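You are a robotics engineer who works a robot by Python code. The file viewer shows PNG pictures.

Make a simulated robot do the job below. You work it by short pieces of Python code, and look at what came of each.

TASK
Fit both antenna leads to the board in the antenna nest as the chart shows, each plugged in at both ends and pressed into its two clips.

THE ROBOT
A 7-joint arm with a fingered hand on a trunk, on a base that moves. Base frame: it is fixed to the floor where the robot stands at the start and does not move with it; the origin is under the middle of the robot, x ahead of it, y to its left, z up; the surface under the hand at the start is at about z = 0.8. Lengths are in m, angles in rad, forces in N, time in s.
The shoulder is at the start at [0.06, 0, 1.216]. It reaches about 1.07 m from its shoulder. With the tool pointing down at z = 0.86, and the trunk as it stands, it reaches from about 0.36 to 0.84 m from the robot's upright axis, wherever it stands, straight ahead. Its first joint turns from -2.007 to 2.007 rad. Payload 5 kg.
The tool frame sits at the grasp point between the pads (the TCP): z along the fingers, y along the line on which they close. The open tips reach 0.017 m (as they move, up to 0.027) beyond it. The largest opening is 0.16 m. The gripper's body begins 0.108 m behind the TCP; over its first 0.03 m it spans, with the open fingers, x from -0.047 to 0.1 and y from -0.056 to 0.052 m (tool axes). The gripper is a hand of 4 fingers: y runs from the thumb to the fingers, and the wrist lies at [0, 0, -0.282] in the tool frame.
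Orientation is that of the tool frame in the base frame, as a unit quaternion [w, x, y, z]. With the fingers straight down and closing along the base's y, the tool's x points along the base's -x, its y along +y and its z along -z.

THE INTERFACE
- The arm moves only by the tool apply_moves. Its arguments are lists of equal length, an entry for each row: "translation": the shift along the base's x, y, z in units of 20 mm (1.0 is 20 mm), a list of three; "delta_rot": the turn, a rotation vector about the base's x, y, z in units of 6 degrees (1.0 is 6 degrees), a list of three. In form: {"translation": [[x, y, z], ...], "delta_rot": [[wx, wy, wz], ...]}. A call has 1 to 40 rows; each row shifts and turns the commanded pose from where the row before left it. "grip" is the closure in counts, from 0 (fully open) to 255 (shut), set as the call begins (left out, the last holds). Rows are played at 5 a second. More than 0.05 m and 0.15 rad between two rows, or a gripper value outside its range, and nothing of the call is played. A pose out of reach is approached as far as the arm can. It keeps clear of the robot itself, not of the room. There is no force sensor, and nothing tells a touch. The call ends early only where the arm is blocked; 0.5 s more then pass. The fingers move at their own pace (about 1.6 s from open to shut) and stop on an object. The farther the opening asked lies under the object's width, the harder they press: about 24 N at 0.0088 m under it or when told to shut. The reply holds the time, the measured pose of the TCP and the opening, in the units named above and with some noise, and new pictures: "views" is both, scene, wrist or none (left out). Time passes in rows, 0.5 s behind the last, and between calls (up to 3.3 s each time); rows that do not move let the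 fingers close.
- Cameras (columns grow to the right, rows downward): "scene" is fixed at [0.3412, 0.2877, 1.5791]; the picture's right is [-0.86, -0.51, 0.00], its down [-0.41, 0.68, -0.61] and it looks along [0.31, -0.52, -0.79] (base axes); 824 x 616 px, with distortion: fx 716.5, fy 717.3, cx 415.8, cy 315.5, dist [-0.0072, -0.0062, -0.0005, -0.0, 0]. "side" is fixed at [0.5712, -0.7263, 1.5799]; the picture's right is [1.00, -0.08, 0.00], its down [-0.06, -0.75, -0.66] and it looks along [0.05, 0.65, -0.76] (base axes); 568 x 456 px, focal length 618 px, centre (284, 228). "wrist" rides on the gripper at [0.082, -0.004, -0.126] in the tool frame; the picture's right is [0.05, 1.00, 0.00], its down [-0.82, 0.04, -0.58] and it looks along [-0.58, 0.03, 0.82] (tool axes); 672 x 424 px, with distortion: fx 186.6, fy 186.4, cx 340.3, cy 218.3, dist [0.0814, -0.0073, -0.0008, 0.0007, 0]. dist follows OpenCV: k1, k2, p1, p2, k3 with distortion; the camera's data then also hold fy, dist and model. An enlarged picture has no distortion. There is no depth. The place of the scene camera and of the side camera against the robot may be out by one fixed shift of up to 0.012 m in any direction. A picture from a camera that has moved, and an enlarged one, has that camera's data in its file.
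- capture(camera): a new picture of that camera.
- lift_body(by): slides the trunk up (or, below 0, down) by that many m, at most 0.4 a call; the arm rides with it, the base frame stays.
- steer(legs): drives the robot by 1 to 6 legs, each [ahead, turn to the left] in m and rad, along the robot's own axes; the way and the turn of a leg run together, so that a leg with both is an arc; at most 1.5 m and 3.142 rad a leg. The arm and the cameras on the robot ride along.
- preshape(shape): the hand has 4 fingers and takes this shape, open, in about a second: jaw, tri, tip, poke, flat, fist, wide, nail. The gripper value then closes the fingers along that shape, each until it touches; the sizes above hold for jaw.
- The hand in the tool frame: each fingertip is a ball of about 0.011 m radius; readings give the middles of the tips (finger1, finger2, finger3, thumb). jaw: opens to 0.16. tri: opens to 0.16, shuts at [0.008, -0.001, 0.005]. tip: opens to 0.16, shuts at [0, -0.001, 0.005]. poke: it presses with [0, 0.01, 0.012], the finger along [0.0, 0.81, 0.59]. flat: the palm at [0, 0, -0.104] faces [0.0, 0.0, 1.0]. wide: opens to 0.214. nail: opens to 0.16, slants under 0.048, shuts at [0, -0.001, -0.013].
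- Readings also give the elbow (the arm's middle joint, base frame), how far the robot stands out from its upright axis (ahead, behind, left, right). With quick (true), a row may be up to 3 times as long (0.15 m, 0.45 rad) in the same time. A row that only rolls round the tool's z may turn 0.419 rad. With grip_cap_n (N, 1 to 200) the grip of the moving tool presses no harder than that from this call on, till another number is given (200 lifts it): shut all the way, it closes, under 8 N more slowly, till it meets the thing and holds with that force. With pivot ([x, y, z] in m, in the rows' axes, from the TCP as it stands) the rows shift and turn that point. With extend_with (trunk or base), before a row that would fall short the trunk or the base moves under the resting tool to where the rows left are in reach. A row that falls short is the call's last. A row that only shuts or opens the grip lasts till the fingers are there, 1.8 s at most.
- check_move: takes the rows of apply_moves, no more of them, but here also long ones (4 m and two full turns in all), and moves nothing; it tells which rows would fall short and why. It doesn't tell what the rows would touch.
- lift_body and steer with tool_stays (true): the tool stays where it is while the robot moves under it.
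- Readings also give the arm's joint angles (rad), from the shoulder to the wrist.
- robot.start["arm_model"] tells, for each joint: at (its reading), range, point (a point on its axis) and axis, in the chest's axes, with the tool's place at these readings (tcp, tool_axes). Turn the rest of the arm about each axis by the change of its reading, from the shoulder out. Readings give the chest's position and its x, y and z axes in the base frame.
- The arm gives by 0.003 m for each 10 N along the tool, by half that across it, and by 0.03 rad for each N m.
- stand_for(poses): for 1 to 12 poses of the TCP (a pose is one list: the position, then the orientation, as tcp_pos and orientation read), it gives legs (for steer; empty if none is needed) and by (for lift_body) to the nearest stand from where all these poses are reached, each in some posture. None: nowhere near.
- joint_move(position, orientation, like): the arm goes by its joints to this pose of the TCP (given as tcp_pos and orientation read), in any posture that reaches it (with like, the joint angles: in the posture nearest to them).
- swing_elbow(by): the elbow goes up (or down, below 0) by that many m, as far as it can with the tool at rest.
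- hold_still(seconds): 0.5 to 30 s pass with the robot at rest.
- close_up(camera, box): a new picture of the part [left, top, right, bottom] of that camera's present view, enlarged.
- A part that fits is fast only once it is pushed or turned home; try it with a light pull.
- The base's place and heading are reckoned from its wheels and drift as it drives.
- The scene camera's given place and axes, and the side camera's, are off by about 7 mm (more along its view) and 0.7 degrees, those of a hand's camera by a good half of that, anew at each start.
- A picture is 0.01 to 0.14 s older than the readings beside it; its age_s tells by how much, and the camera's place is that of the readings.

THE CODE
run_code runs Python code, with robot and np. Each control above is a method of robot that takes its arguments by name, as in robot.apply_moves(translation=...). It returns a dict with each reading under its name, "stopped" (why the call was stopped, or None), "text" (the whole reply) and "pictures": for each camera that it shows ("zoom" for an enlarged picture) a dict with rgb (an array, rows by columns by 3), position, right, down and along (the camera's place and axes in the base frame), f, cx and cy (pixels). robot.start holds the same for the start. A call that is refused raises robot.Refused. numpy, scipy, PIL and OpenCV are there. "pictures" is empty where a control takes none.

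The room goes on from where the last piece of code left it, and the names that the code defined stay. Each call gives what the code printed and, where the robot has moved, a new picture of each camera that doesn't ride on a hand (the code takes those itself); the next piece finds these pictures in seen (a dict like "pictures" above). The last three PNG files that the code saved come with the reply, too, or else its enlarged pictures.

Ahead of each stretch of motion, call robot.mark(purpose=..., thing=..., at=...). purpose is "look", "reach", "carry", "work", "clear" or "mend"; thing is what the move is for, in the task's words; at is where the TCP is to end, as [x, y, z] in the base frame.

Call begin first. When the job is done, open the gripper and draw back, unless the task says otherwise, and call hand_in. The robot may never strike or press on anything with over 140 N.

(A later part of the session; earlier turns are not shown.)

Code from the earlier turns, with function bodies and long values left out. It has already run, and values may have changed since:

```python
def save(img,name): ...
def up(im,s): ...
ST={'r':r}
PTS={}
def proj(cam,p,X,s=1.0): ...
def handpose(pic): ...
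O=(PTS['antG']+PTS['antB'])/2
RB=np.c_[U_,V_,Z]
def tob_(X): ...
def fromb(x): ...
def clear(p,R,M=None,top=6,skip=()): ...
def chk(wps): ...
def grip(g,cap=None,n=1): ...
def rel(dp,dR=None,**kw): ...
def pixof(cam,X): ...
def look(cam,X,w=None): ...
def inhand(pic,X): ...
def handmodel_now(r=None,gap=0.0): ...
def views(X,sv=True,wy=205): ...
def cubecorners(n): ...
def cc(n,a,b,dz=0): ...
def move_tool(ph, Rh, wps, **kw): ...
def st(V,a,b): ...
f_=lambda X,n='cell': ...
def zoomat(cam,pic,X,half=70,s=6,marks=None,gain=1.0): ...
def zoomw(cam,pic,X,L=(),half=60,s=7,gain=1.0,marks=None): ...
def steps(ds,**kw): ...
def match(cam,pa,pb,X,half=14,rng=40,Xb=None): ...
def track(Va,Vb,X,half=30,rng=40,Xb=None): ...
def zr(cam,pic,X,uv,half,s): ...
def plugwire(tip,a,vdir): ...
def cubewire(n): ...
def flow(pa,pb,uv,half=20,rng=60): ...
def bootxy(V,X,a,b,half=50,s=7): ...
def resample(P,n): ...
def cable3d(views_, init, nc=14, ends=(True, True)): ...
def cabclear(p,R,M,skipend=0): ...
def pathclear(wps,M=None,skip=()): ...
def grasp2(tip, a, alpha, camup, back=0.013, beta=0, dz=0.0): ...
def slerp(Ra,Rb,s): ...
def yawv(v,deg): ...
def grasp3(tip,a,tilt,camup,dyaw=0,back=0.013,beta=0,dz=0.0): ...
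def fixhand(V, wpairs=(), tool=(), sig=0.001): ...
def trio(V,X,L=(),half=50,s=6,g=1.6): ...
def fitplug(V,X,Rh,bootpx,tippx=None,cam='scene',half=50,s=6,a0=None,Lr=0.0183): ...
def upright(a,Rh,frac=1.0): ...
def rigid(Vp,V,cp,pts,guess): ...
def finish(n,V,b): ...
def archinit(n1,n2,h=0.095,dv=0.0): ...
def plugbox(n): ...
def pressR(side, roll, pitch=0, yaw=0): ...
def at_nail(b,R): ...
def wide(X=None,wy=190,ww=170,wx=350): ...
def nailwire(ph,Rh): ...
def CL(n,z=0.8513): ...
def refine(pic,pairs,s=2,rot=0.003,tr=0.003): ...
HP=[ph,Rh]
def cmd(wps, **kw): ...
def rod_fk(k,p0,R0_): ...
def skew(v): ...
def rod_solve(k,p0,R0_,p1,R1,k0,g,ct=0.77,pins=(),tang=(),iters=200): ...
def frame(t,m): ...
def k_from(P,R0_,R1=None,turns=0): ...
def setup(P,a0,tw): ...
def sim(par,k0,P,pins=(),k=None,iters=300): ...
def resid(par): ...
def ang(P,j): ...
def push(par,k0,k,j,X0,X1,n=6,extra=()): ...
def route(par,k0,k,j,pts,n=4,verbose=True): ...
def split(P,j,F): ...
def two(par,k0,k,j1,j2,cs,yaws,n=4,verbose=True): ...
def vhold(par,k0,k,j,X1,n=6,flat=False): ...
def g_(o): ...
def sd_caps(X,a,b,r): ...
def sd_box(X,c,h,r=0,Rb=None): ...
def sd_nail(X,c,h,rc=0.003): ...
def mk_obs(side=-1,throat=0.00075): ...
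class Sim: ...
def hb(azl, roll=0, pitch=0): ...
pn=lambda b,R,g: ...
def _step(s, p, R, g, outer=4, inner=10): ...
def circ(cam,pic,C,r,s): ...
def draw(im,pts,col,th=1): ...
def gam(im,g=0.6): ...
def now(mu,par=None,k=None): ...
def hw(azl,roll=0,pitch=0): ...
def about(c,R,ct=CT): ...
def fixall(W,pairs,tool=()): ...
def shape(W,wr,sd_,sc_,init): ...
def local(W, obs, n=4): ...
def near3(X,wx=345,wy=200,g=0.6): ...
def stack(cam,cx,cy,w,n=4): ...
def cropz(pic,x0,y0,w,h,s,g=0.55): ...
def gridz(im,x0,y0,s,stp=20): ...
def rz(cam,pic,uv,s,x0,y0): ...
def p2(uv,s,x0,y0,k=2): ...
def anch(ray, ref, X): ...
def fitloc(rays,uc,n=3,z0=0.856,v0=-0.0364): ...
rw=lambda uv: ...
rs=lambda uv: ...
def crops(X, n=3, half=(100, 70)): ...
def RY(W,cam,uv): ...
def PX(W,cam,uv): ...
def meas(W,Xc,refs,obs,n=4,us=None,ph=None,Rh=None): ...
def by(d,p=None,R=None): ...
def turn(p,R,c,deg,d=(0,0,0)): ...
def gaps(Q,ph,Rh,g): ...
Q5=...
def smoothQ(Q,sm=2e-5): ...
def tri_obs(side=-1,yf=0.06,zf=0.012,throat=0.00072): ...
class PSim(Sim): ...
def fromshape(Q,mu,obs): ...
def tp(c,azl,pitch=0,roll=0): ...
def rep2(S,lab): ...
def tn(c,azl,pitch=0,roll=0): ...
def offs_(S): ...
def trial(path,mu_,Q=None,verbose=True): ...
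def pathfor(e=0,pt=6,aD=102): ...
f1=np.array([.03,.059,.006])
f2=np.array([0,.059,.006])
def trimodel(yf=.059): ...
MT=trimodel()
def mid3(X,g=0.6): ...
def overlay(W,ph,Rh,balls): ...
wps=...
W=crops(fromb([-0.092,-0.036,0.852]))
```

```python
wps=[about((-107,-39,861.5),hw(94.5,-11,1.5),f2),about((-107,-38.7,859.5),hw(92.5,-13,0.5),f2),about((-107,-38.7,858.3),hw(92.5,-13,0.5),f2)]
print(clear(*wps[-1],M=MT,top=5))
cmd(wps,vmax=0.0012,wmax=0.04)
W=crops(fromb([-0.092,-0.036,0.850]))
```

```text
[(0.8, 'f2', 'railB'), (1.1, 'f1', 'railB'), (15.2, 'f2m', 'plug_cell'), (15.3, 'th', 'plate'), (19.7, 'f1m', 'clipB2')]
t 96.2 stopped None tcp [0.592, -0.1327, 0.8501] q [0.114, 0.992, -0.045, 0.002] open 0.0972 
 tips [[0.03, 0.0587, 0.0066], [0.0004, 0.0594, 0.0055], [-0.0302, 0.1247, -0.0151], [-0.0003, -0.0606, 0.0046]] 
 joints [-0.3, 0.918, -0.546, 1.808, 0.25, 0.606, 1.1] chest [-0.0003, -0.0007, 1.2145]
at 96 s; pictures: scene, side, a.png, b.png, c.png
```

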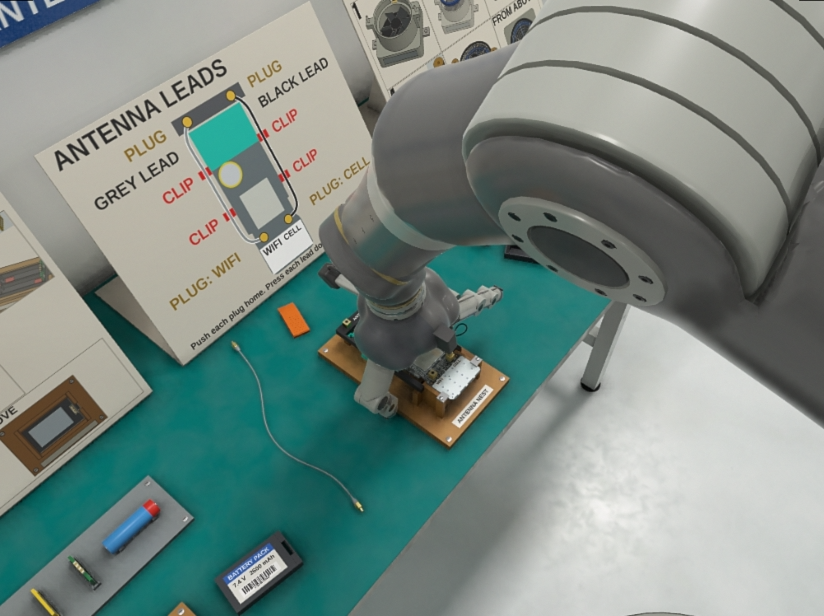

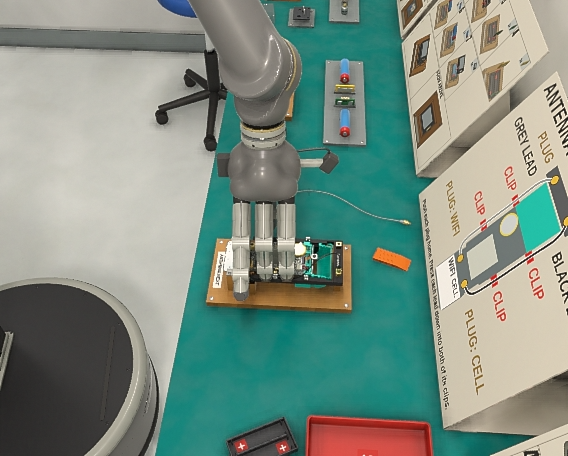

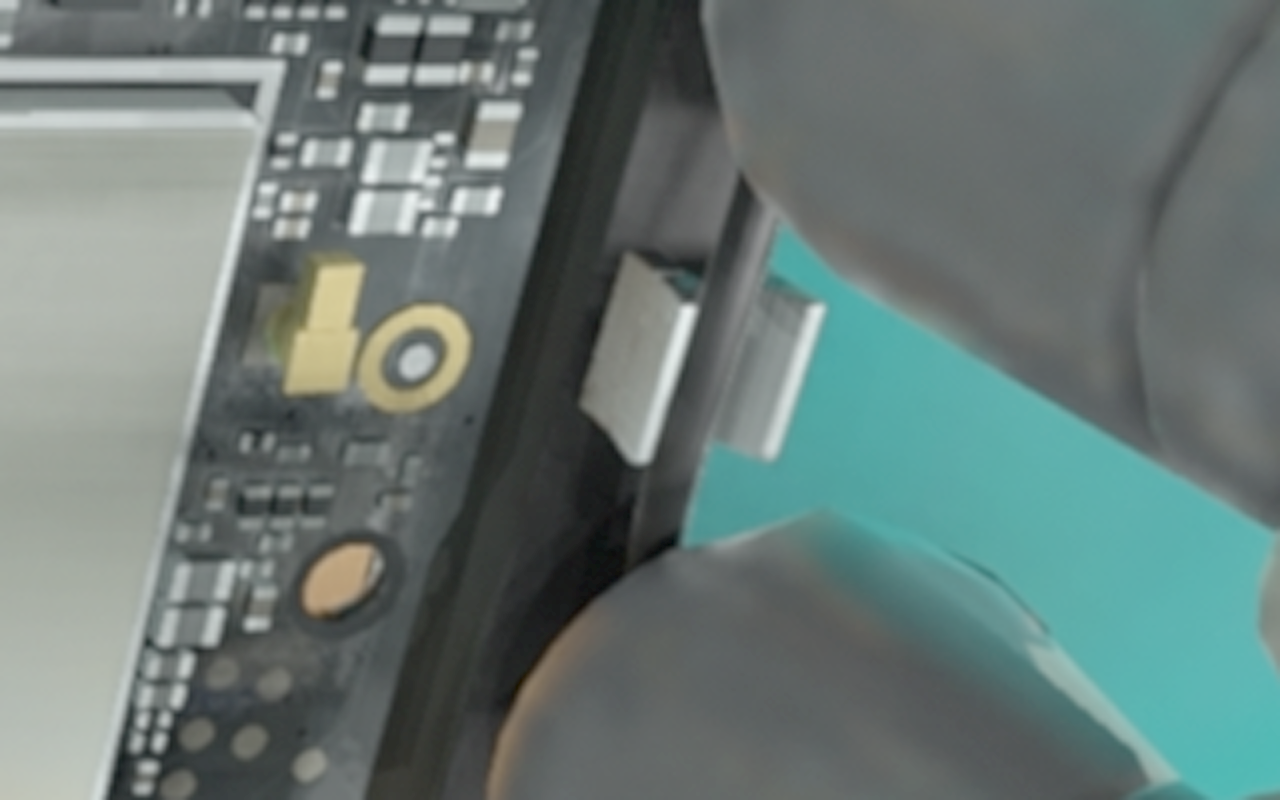

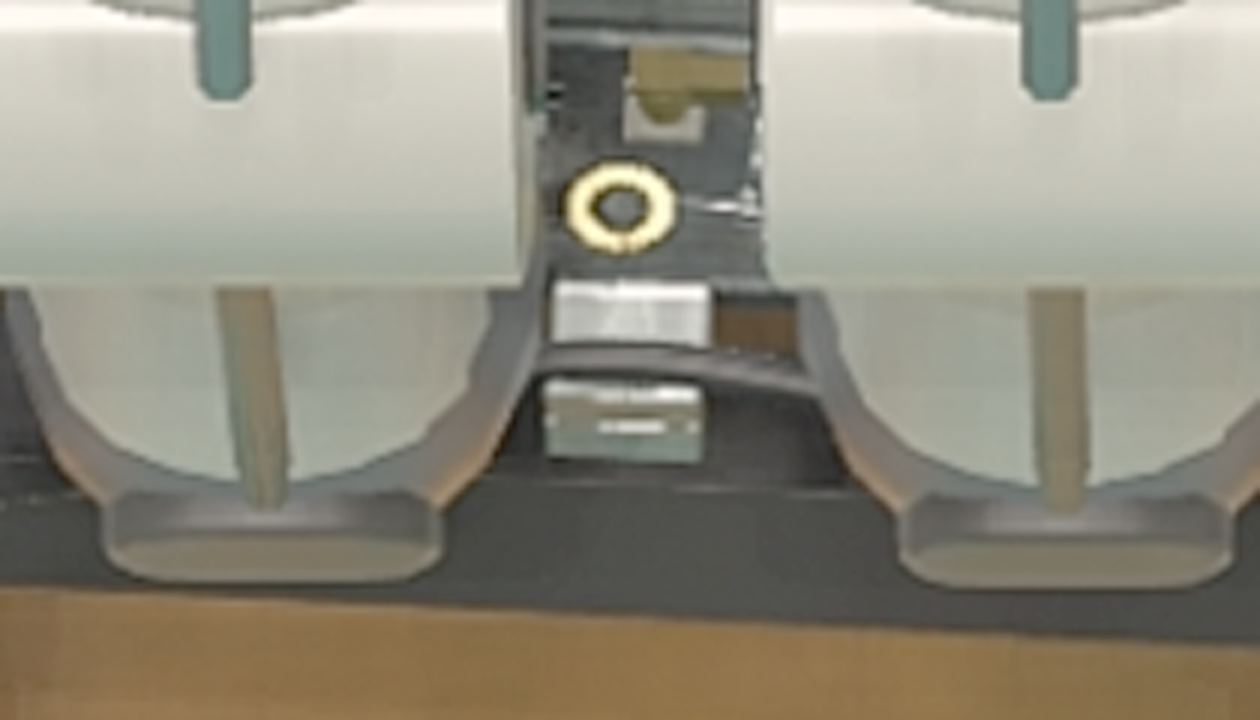

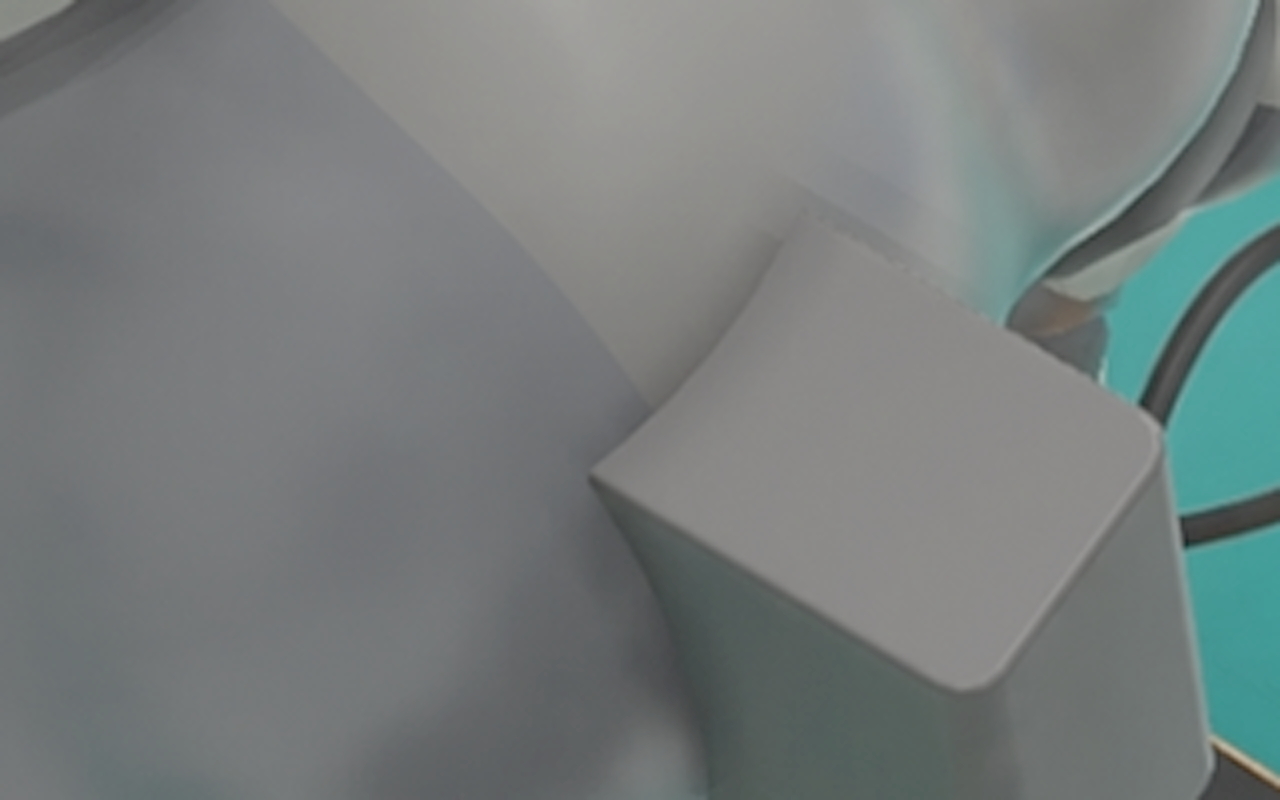

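```python
ph,Rh=fixall(W,[(CL('clipB2'),PX(W,'wrist',(728,382))),(PTS['ring'],PX(W,'wrist',(415,360)))],[])
cf=meas(W,CL('clipB2'),dict(wrist=(728,382),side=(628,343)),dict(wrist=[(763,200),(726,310),(703,380),(682,450),(660,530)],side=[(540,362),(620,358),(700,366),(760,377),(812,389)]),n=3,us=[-5,-3,0,3,7],ph=HP[0],Rh=HP[1])
overlay(W,HP[0],HP[1],[f1,f2]);print(ST['r']['text'])
```

```text
hand fix mm [-1.86  1.69 -0.69] [-0.2 -0.4  0.2  0.4]
hand - HP (board mm) [ 0.54 -0.93 -0.97]
rms 0.14
-5 dv -0.2 z 849.7 [ 9.8 55.1 14. ]
-3 dv -0.0 z 850.0 [11.8 55.  13.8]
0 dv 0.1 z 850.1 [14.8 55.1 13.6]
3 dv 0.0 z 850.0 [17.8 55.3 13.8]
7 dv -0.5 z 849.6 [21.8 55.8 14.4]
time: 96.2
tcp_pos: [0.592, -0.1327, 0.8501]
orientation: [0.114, 0.992, -0.045, 0.002]
opening: 0.0972
shape: tri
fingertips: [[0.03, 0.0587, 0.0066], [0.0004, 0.0594, 0.0055], [-0.0302, 0.1247, -0.0151], [-0.0003, -0.0606, 0.0046]]
joint angles: [-0.3, 0.918, -0.546, 1.808, 0.25, 0.606, 1.1]
elbow: [0.3795, 0.0775, 1.4249]
joints allow a turn about the tool's z of: [2.793, -5.061]
trunk travel left (down, up): [-0.825, 0.165]
robot x, y, heading: [0.0021, -0.0006, -0.003]
stands out: [0.7, 0.302, 0.345, 0.345]
chest position: [-0.0003, -0.0007, 1.2145]
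chest axes: [[1.0, 0.0, 0.0], [0.0, 1.0, 0.0], [0.0, 0.0, 1.0]]
at 96 s; pictures: a.png, b.png
```

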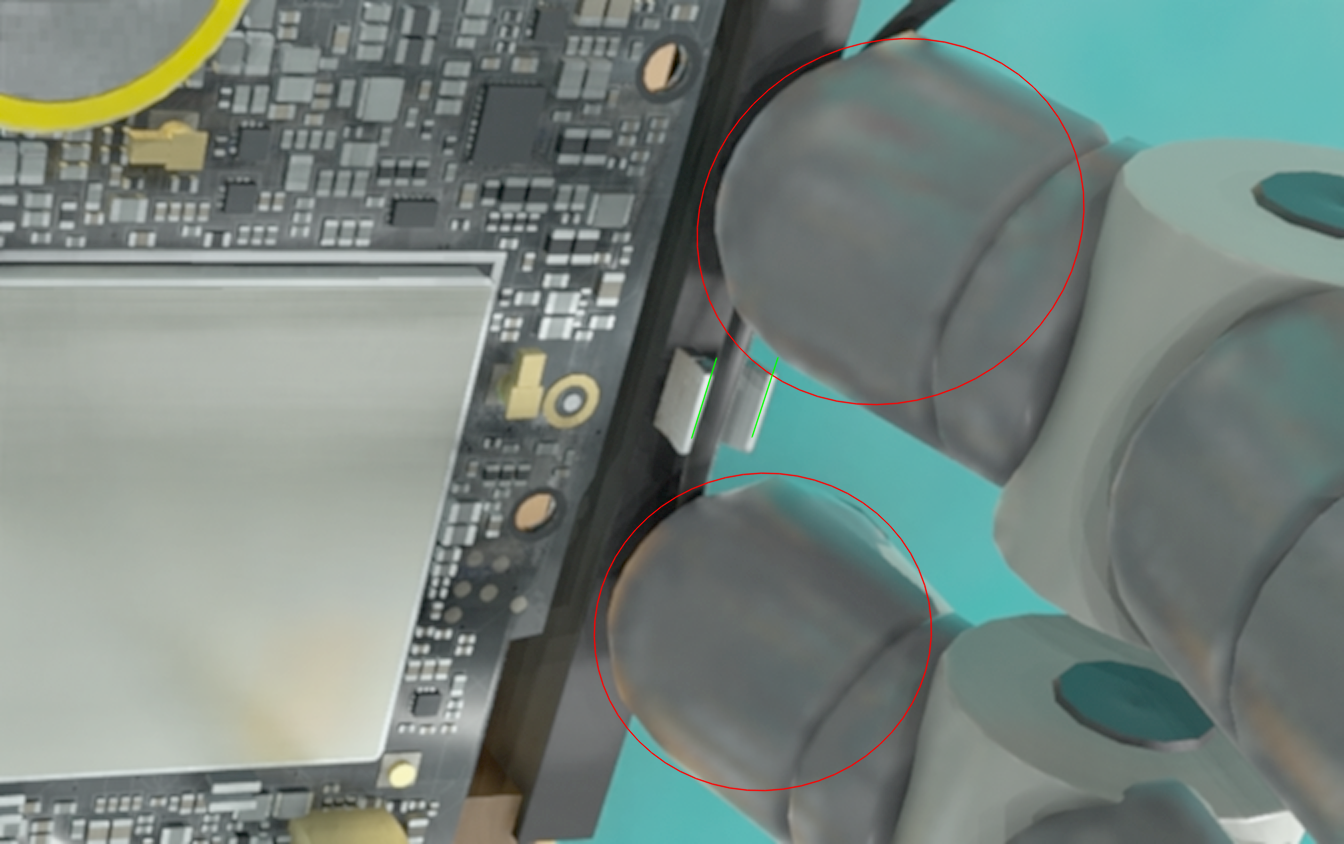

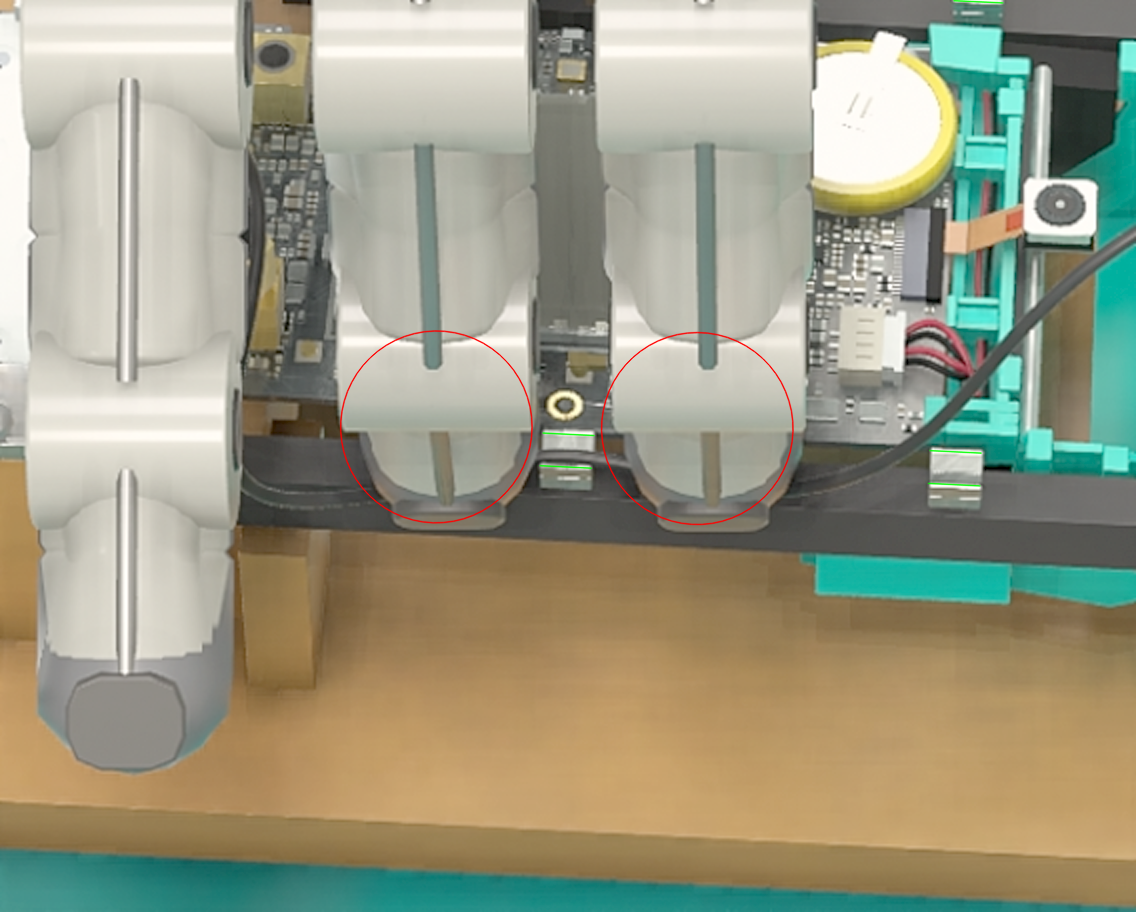

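```python
HP[0]=HP[0]+RB@[0.0007,0,0]
R=hw(91,-13,0.3)
wps=[about((-106.3,-38.2,859.2),hw(92,-13,0.5),f2),about((-106.3,-36,859.2),R,f2),about((-106.3,-36,857.7),R,f2),about((-103.8,-36,857.6),R,f2)]
cmd(wps,vmax=0.0012,wmax=0.04)
W=crops(fromb([-0.092,-0.036,0.850]))
```

```text
t 98.1 stopped None tcp [0.5942, -0.1296, 0.8505] q [0.115, 0.992, -0.057, -0.003] open 0.0979 
 tips [[0.03, 0.0587, 0.0066], [-0.0003, 0.0588, 0.0058], [-0.0302, 0.1247, -0.0151], [-0.0003, -0.061, 0.0034]] 
 joints [-0.314, 0.934, -0.559, 1.782, 0.243, 0.642, 1.122] chest [-0.0003, -0.0006, 1.2145]
at 98 s; pictures: scene, side, a.png, b.png, c.png
```

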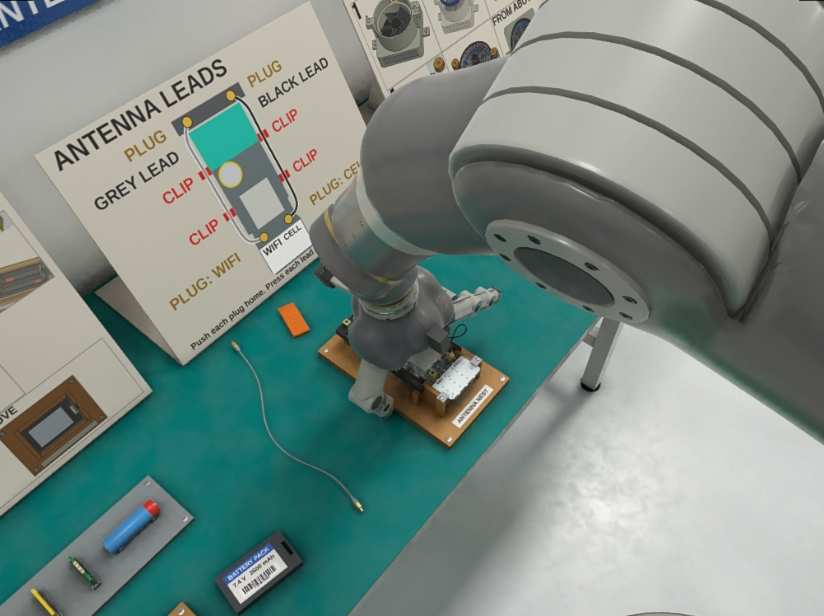

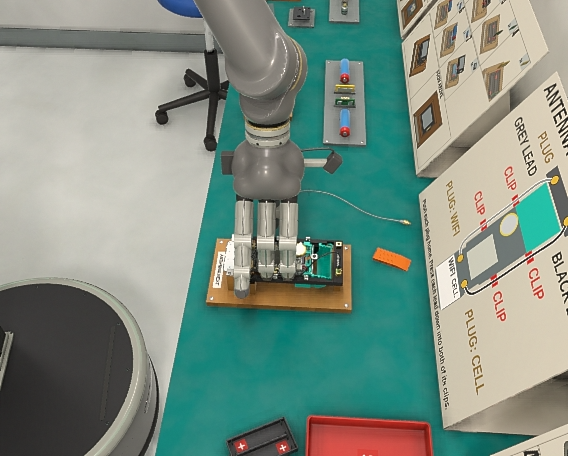

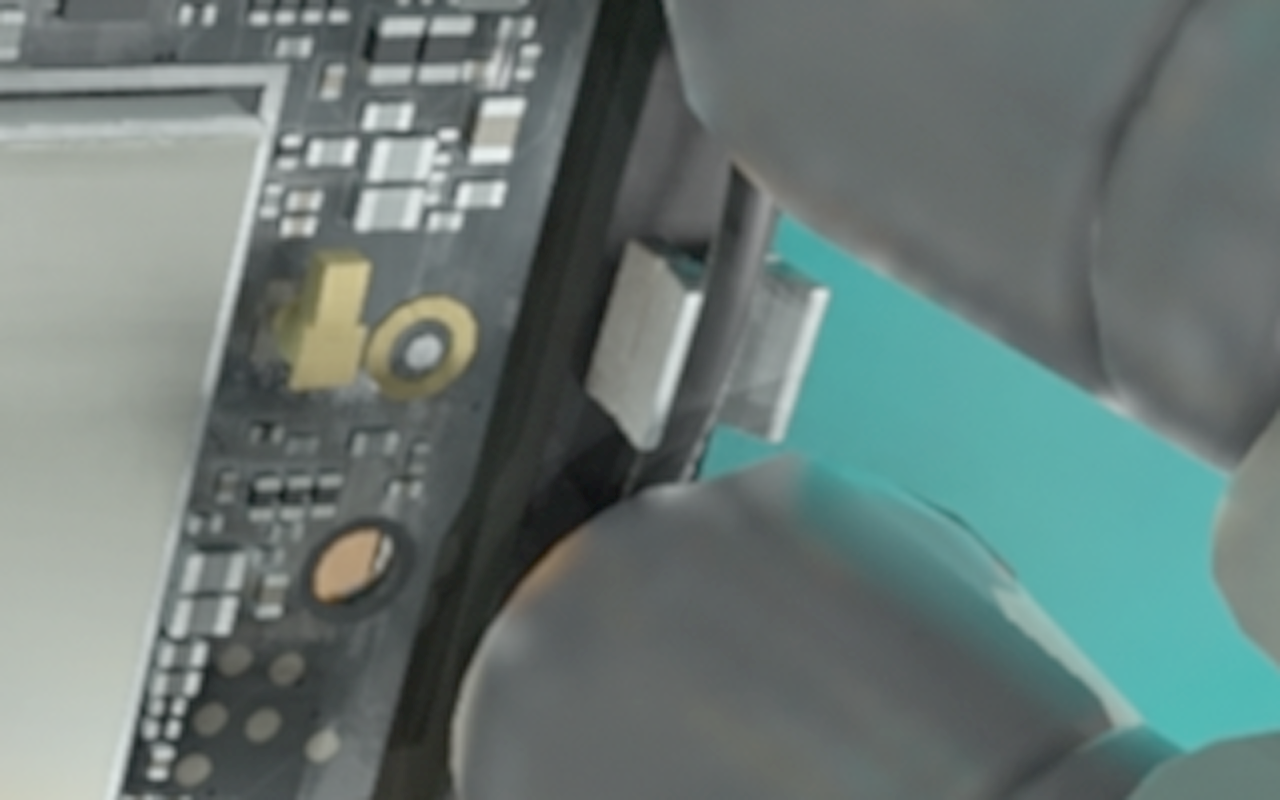

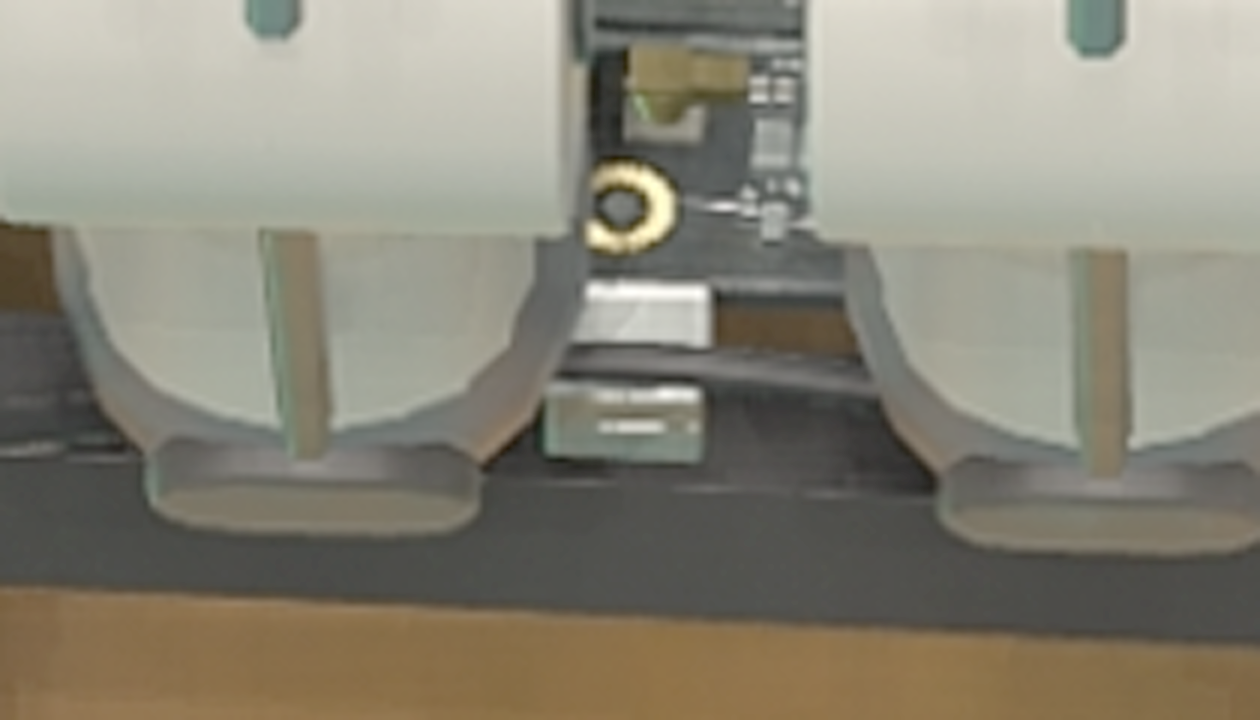

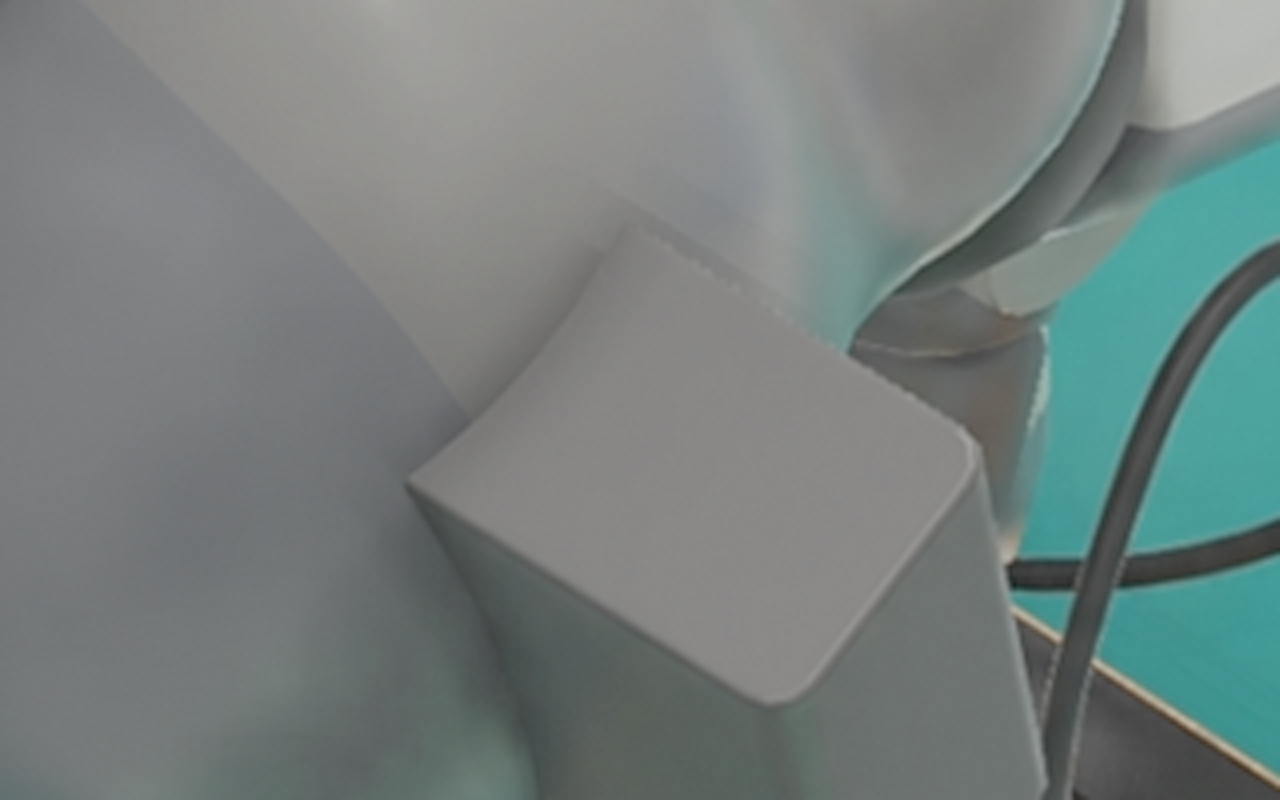

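```python
Xc=CL('clipB2')
W=crops(Xc)
```

```text
at 98 s; pictures: a.png, b.png, c.png
```

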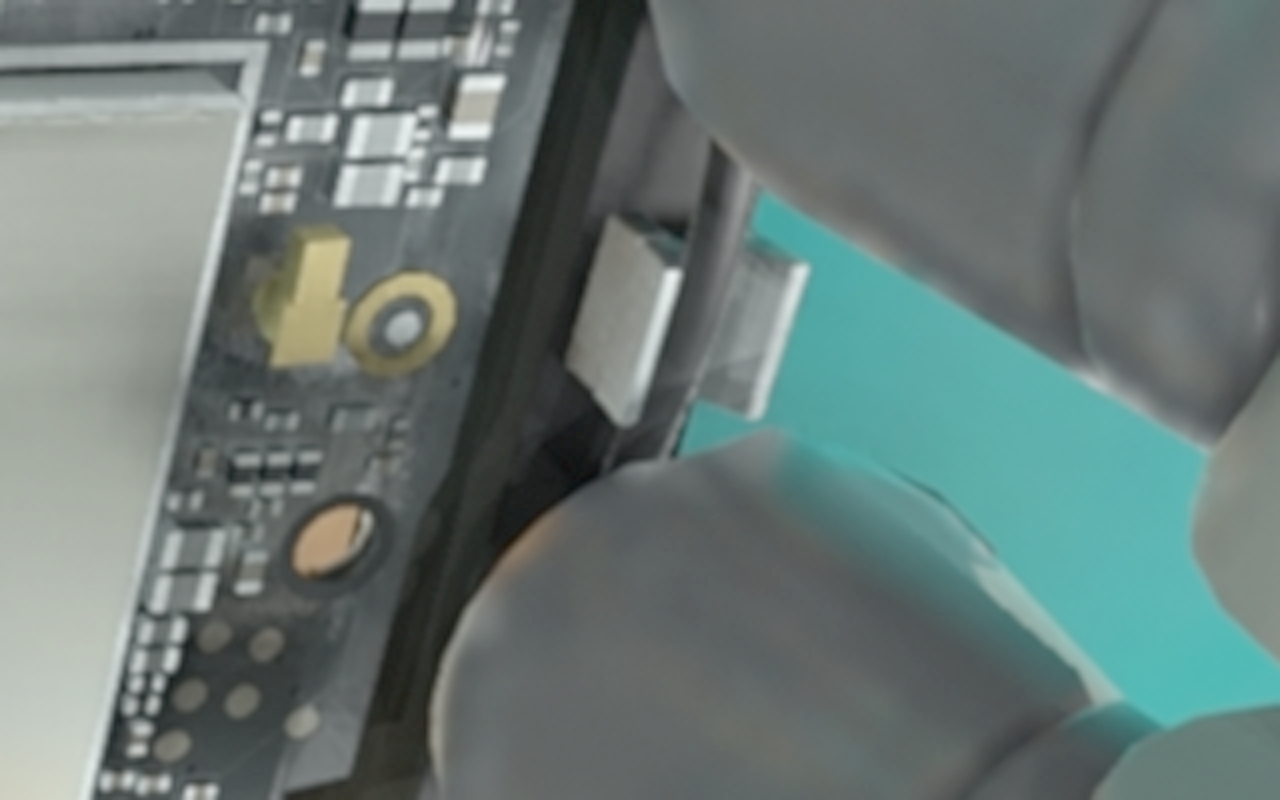

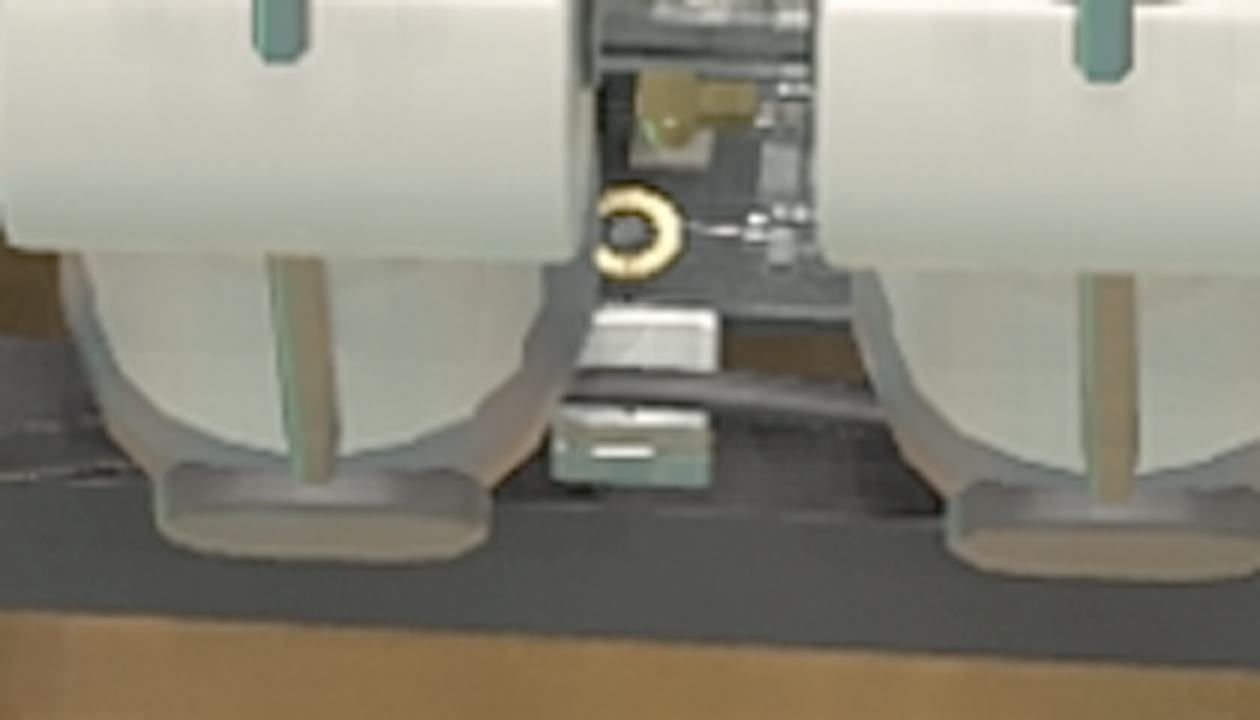

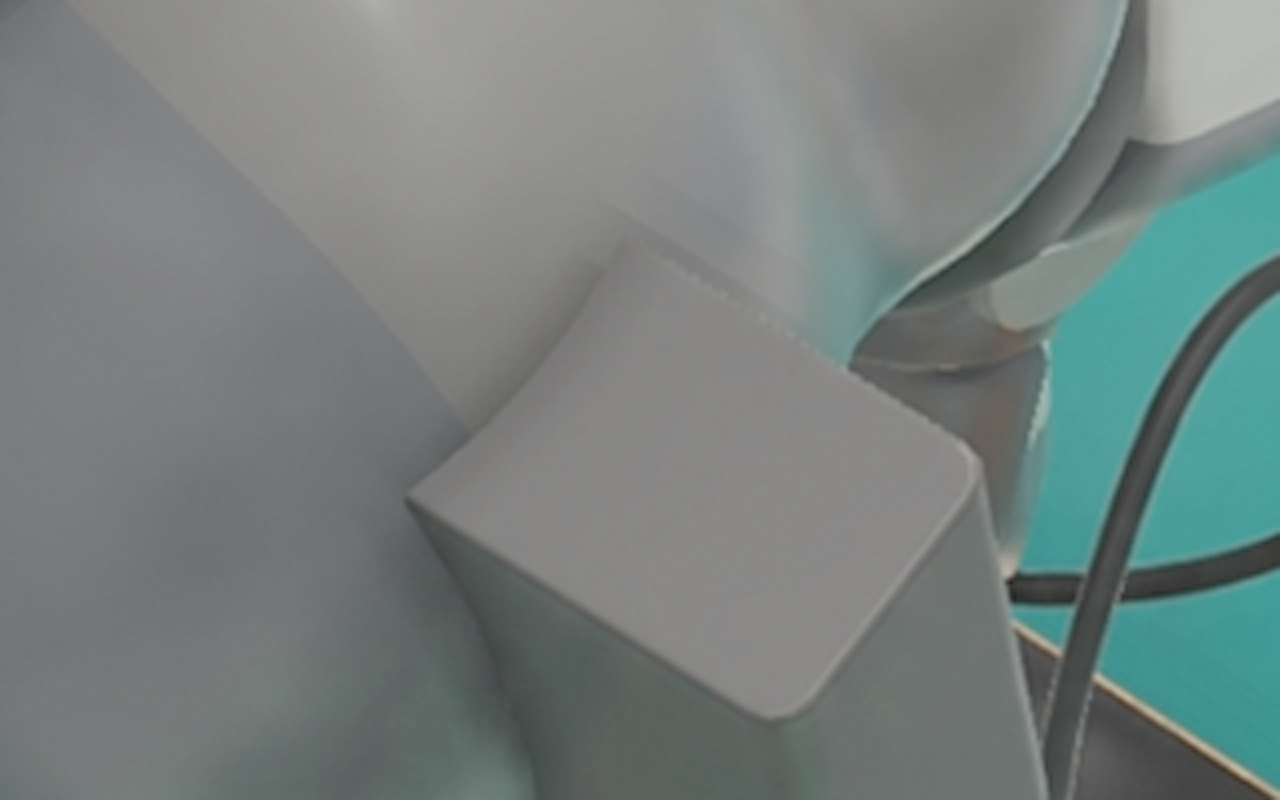

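```python
for c,n in (('scene','a'),('side','b'),('wrist','c')):
    p=robot.capture(camera=c)['pictures'][c]
    save(up(p['rgb'],1.5),n)
```

```text
at 98 s; pictures: a.png, b.png, c.png
```

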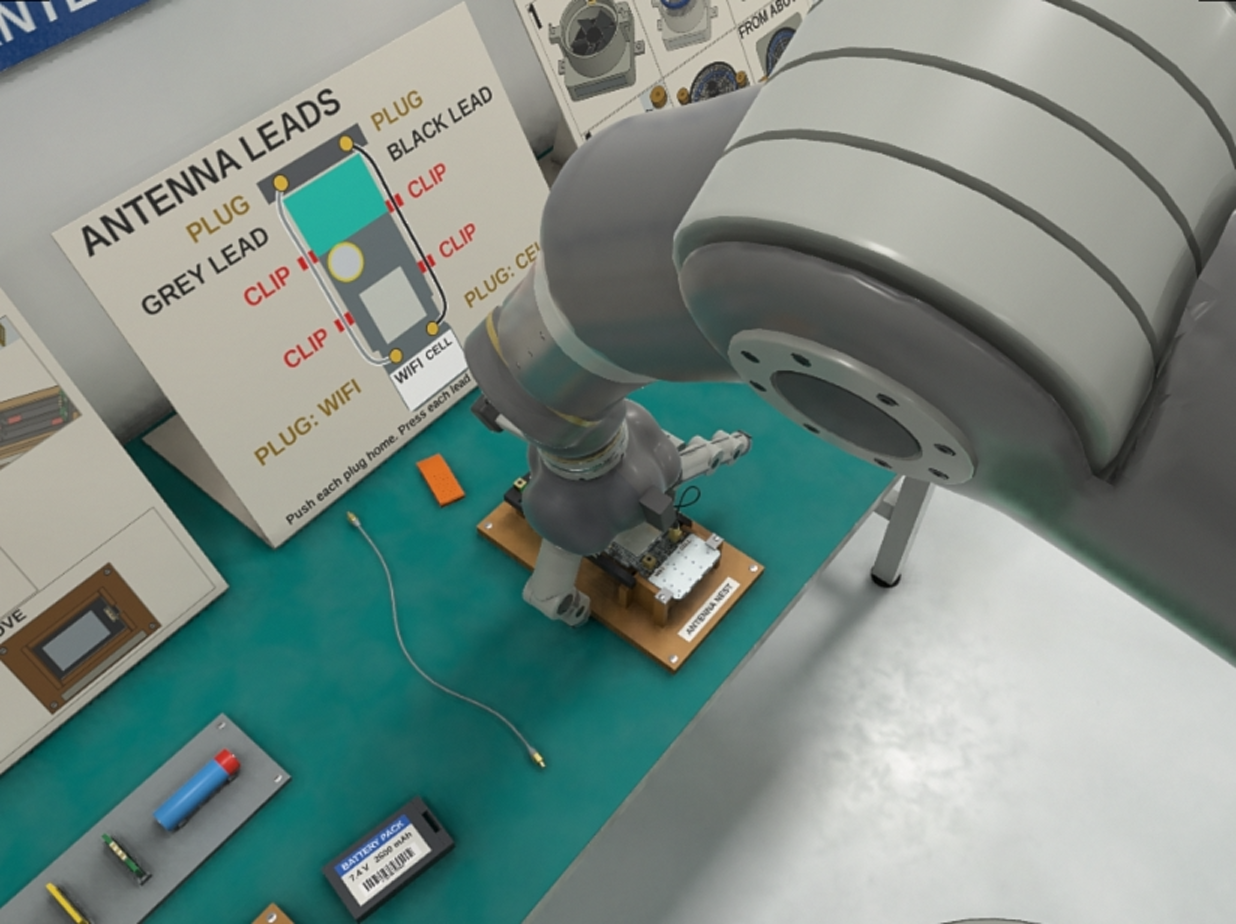

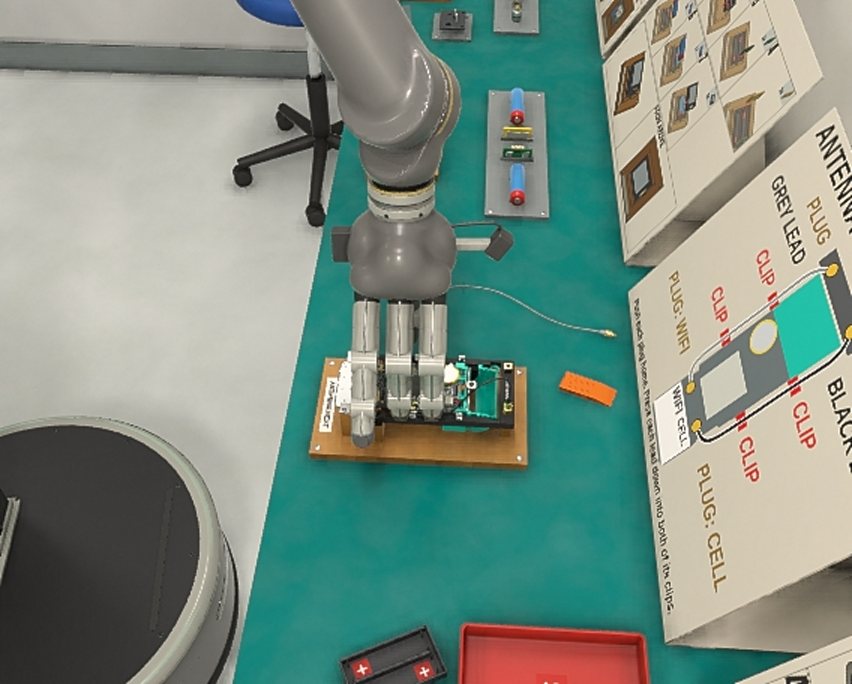

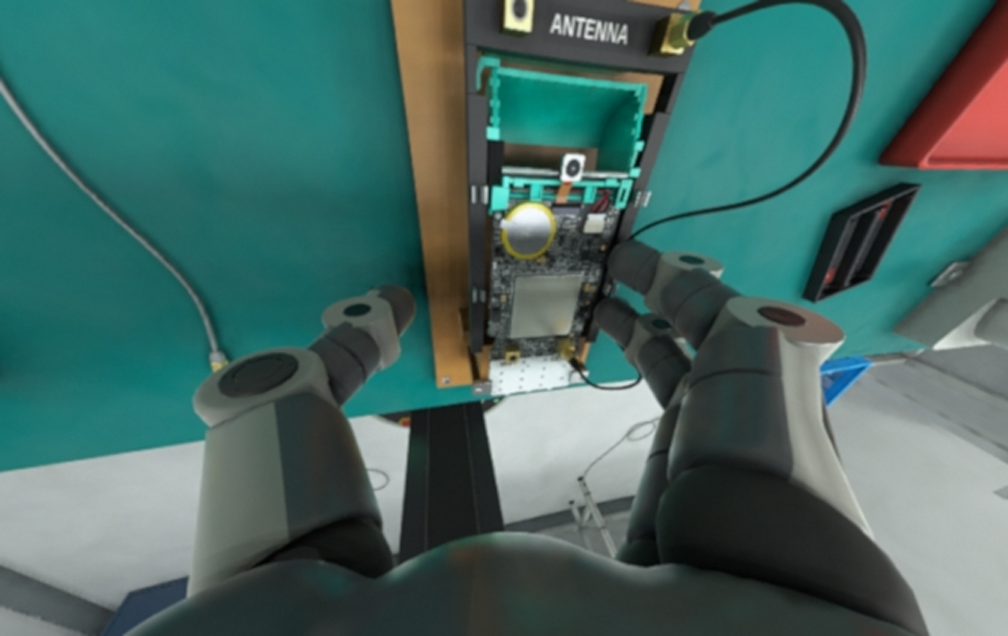

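```python
print({k:(tob_(v)*1000).round(1).tolist() for k,v in PTS.items()})
print(O,RB)
print(ST['r']['text'])
```

```text
{'antB': [-0.1, -25.7, 855.4], 'antG': [0.0, 26.3, 855.4], 'bA_boot': [66.0, -133.1, 804.1], 'bA_tip': [83.7, -126.5, 803.7], 'bB_boot': [-176.6, -221.6, 804.0], 'bB_tip': [-194.3, -228.2, 803.9], 'cam': [-36.4, 1.1, 854.9], 'cell': [-131.1, -16.5, 855.6], 'clampB': [-159.3, -35.4, 851.0], 'clampG': [-159.1, 36.5, 851.0], 'clipB1': [-47.3, -35.9, 851.4], 'clipB2': [-92.2, -36.0, 851.4], 'clipG1': [-47.1, 36.9, 851.4], 'clipG2': [-92.0, 36.9, 851.5], 'dot1': [-146.5, 4.5, 847.3], 'dot2': [-151.2, -26.5, 847.3], 'dot3': [-167.4, 25.3, 847.2], 'gA_boot': [104.8, 124.1, 804.0], 'gA_tip': [122.9, 120.3, 803.8], 'gB_boot': [-147.1, 181.1, 804.2], 'gB_tip': [-165.3, 185.2, 804.3], 'knob': [-122.5, -422.3, 888.0], 'ring': [-93.3, -26.5, 847.6], 'scrBfar': [14.9, -54.6, 811.3], 'scrBnear': [-187.2, -54.7, 811.3], 'scrGfar': [15.1, 55.2, 811.3], 'scrGnear': [-187.1, 55.4, 811.3], 'wifi': [-131.1, 17.5, 855.5]}
[ 0.6956 -0.1662  0.    ] [[ 0.9905  0.1374  0.    ]
 [-0.1374  0.9905  0.    ]
 [ 0.     -0.      1.    ]]
time: 98.1
tcp_pos: [0.5942, -0.1296, 0.8505]
orientation: [0.115, 0.992, -0.057, -0.003]
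opening: 0.0979
shape: tri
fingertips: [[0.03, 0.0587, 0.0066], [-0.0003, 0.0588, 0.0058], [-0.0302, 0.1247, -0.0151], [-0.0003, -0.061, 0.0034]]
joint angles: [-0.314, 0.934, -0.559, 1.782, 0.243, 0.642, 1.122]
elbow: [0.3853, 0.0823, 1.4159]
joints allow a turn about the tool's z of: [2.793, -5.061]
trunk travel left (down, up): [-0.825, 0.165]
robot x, y, heading: [0.0021, -0.0006, -0.003]
stands out: [0.705, 0.302, 0.345, 0.345]
chest position: [-0.0003, -0.0006, 1.2145]
chest axes: [[1.0, 0.0, 0.0], [0.0, 1.0, -0.0001], [0.0, 0.0001, 1.0]]
at 98 s; pictures: none, as the robot has not moved
```

```python
ph,Rh=fixall(W,[(PTS['ring'],PX(W,'wrist',(402,324))),(CL('clipB2'),PX(W,'wrist',(719,343)))])
for f in (f1,f2): print((tob_(ph+Rh@f)*1000).round(2),(tob_(HP[0]+HP[1]@f)*1000).round(2))
overlay(W,ph,Rh,[f1,f2])
s=np.r_[0,np.cumsum(np.linalg.norm(np.diff(Q5,axis=0),axis=1))]
print(np.c_[s*1000,Q5*1000].round(1))
p=stack('side',*pixof('side',np.array([0.79,-0.145,0.803])),90,4);save(up(p['rgb'],2),'c')
```

```text
hand fix mm [-2.59  1.81 -0.91] [ 0.4  0.6 -0.4 -0.5]
hand - HP (board mm) [-1.85 -1.44 -1.74]
[-75.32 -36.66 856.3 ] [-73.81 -35.44 857.75]
[-105.31  -37.41  856.1 ] [-103.8  -36.   857.6]
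[[   0.  -131.1  -16.9  869.1]
 [   7.4 -131.9  -16.2  876.4]
 [  14.8 -131.3  -17.4  883.7]
 [  22.2 -129.9  -20.1  890.5]
 [  29.7 -128.4  -24.3  896.4]
 [  37.  -127.9  -30.4  900.5]
 [  44.3 -129.8  -37.5  900.4]
 [  51.7 -131.7  -44.2  897.8]
 [  59.1 -131.6  -50.6  894.1]
 [  66.5 -128.9  -54.9  888.8]
 [  73.9 -124.8  -56.3  882.8]
 [  81.3 -120.4  -55.8  876.8]
 [  88.7 -115.7  -54.   871.3]
 [  96.1 -109.8  -51.7  867.5]
 [ 103.5 -102.9  -49.5  866.1]
 [ 111.   -95.7  -47.4  866.5]
 [ 118.4  -88.8  -45.4  868.3]
 [ 125.8  -82.3  -43.6  871.3]
 [ 133.3  -76.2  -41.9  875.3]
 [ 140.7  -70.7  -40.5  880. ]
 [ 148.1  -65.5  -39.3  885.3]
 [ 155.6  -60.7  -38.4  890.8]
 [ 163.   -55.9  -37.7  896.5]
 [ 170.5  -51.2  -37.1  902.3]
 [ 177.9  -46.5  -36.7  908. ]
 [ 185.3  -41.2  -35.9  913.2]
 [ 192.8  -35.   -34.6  917. ]
 [ 200.2  -28.1  -32.7  918.8]
 [ 207.6  -20.9  -30.7  918.4]
 [ 215.   -14.2  -29.   915.9]
 [ 222.4   -8.3  -27.8  911.5]
 [ 229.8   -3.9  -26.9  905.6]
 [ 237.2   -1.3  -26.3  898.7]
 [ 244.7   -0.1  -26.   891.3]
 [ 252.1    0.4  -25.8  883.9]
 [ 259.6    0.3  -25.9  876.5]
 [ 267.     0.2  -26.   869. ]]
at 98 s; pictures: a.png, b.png, c.png
```

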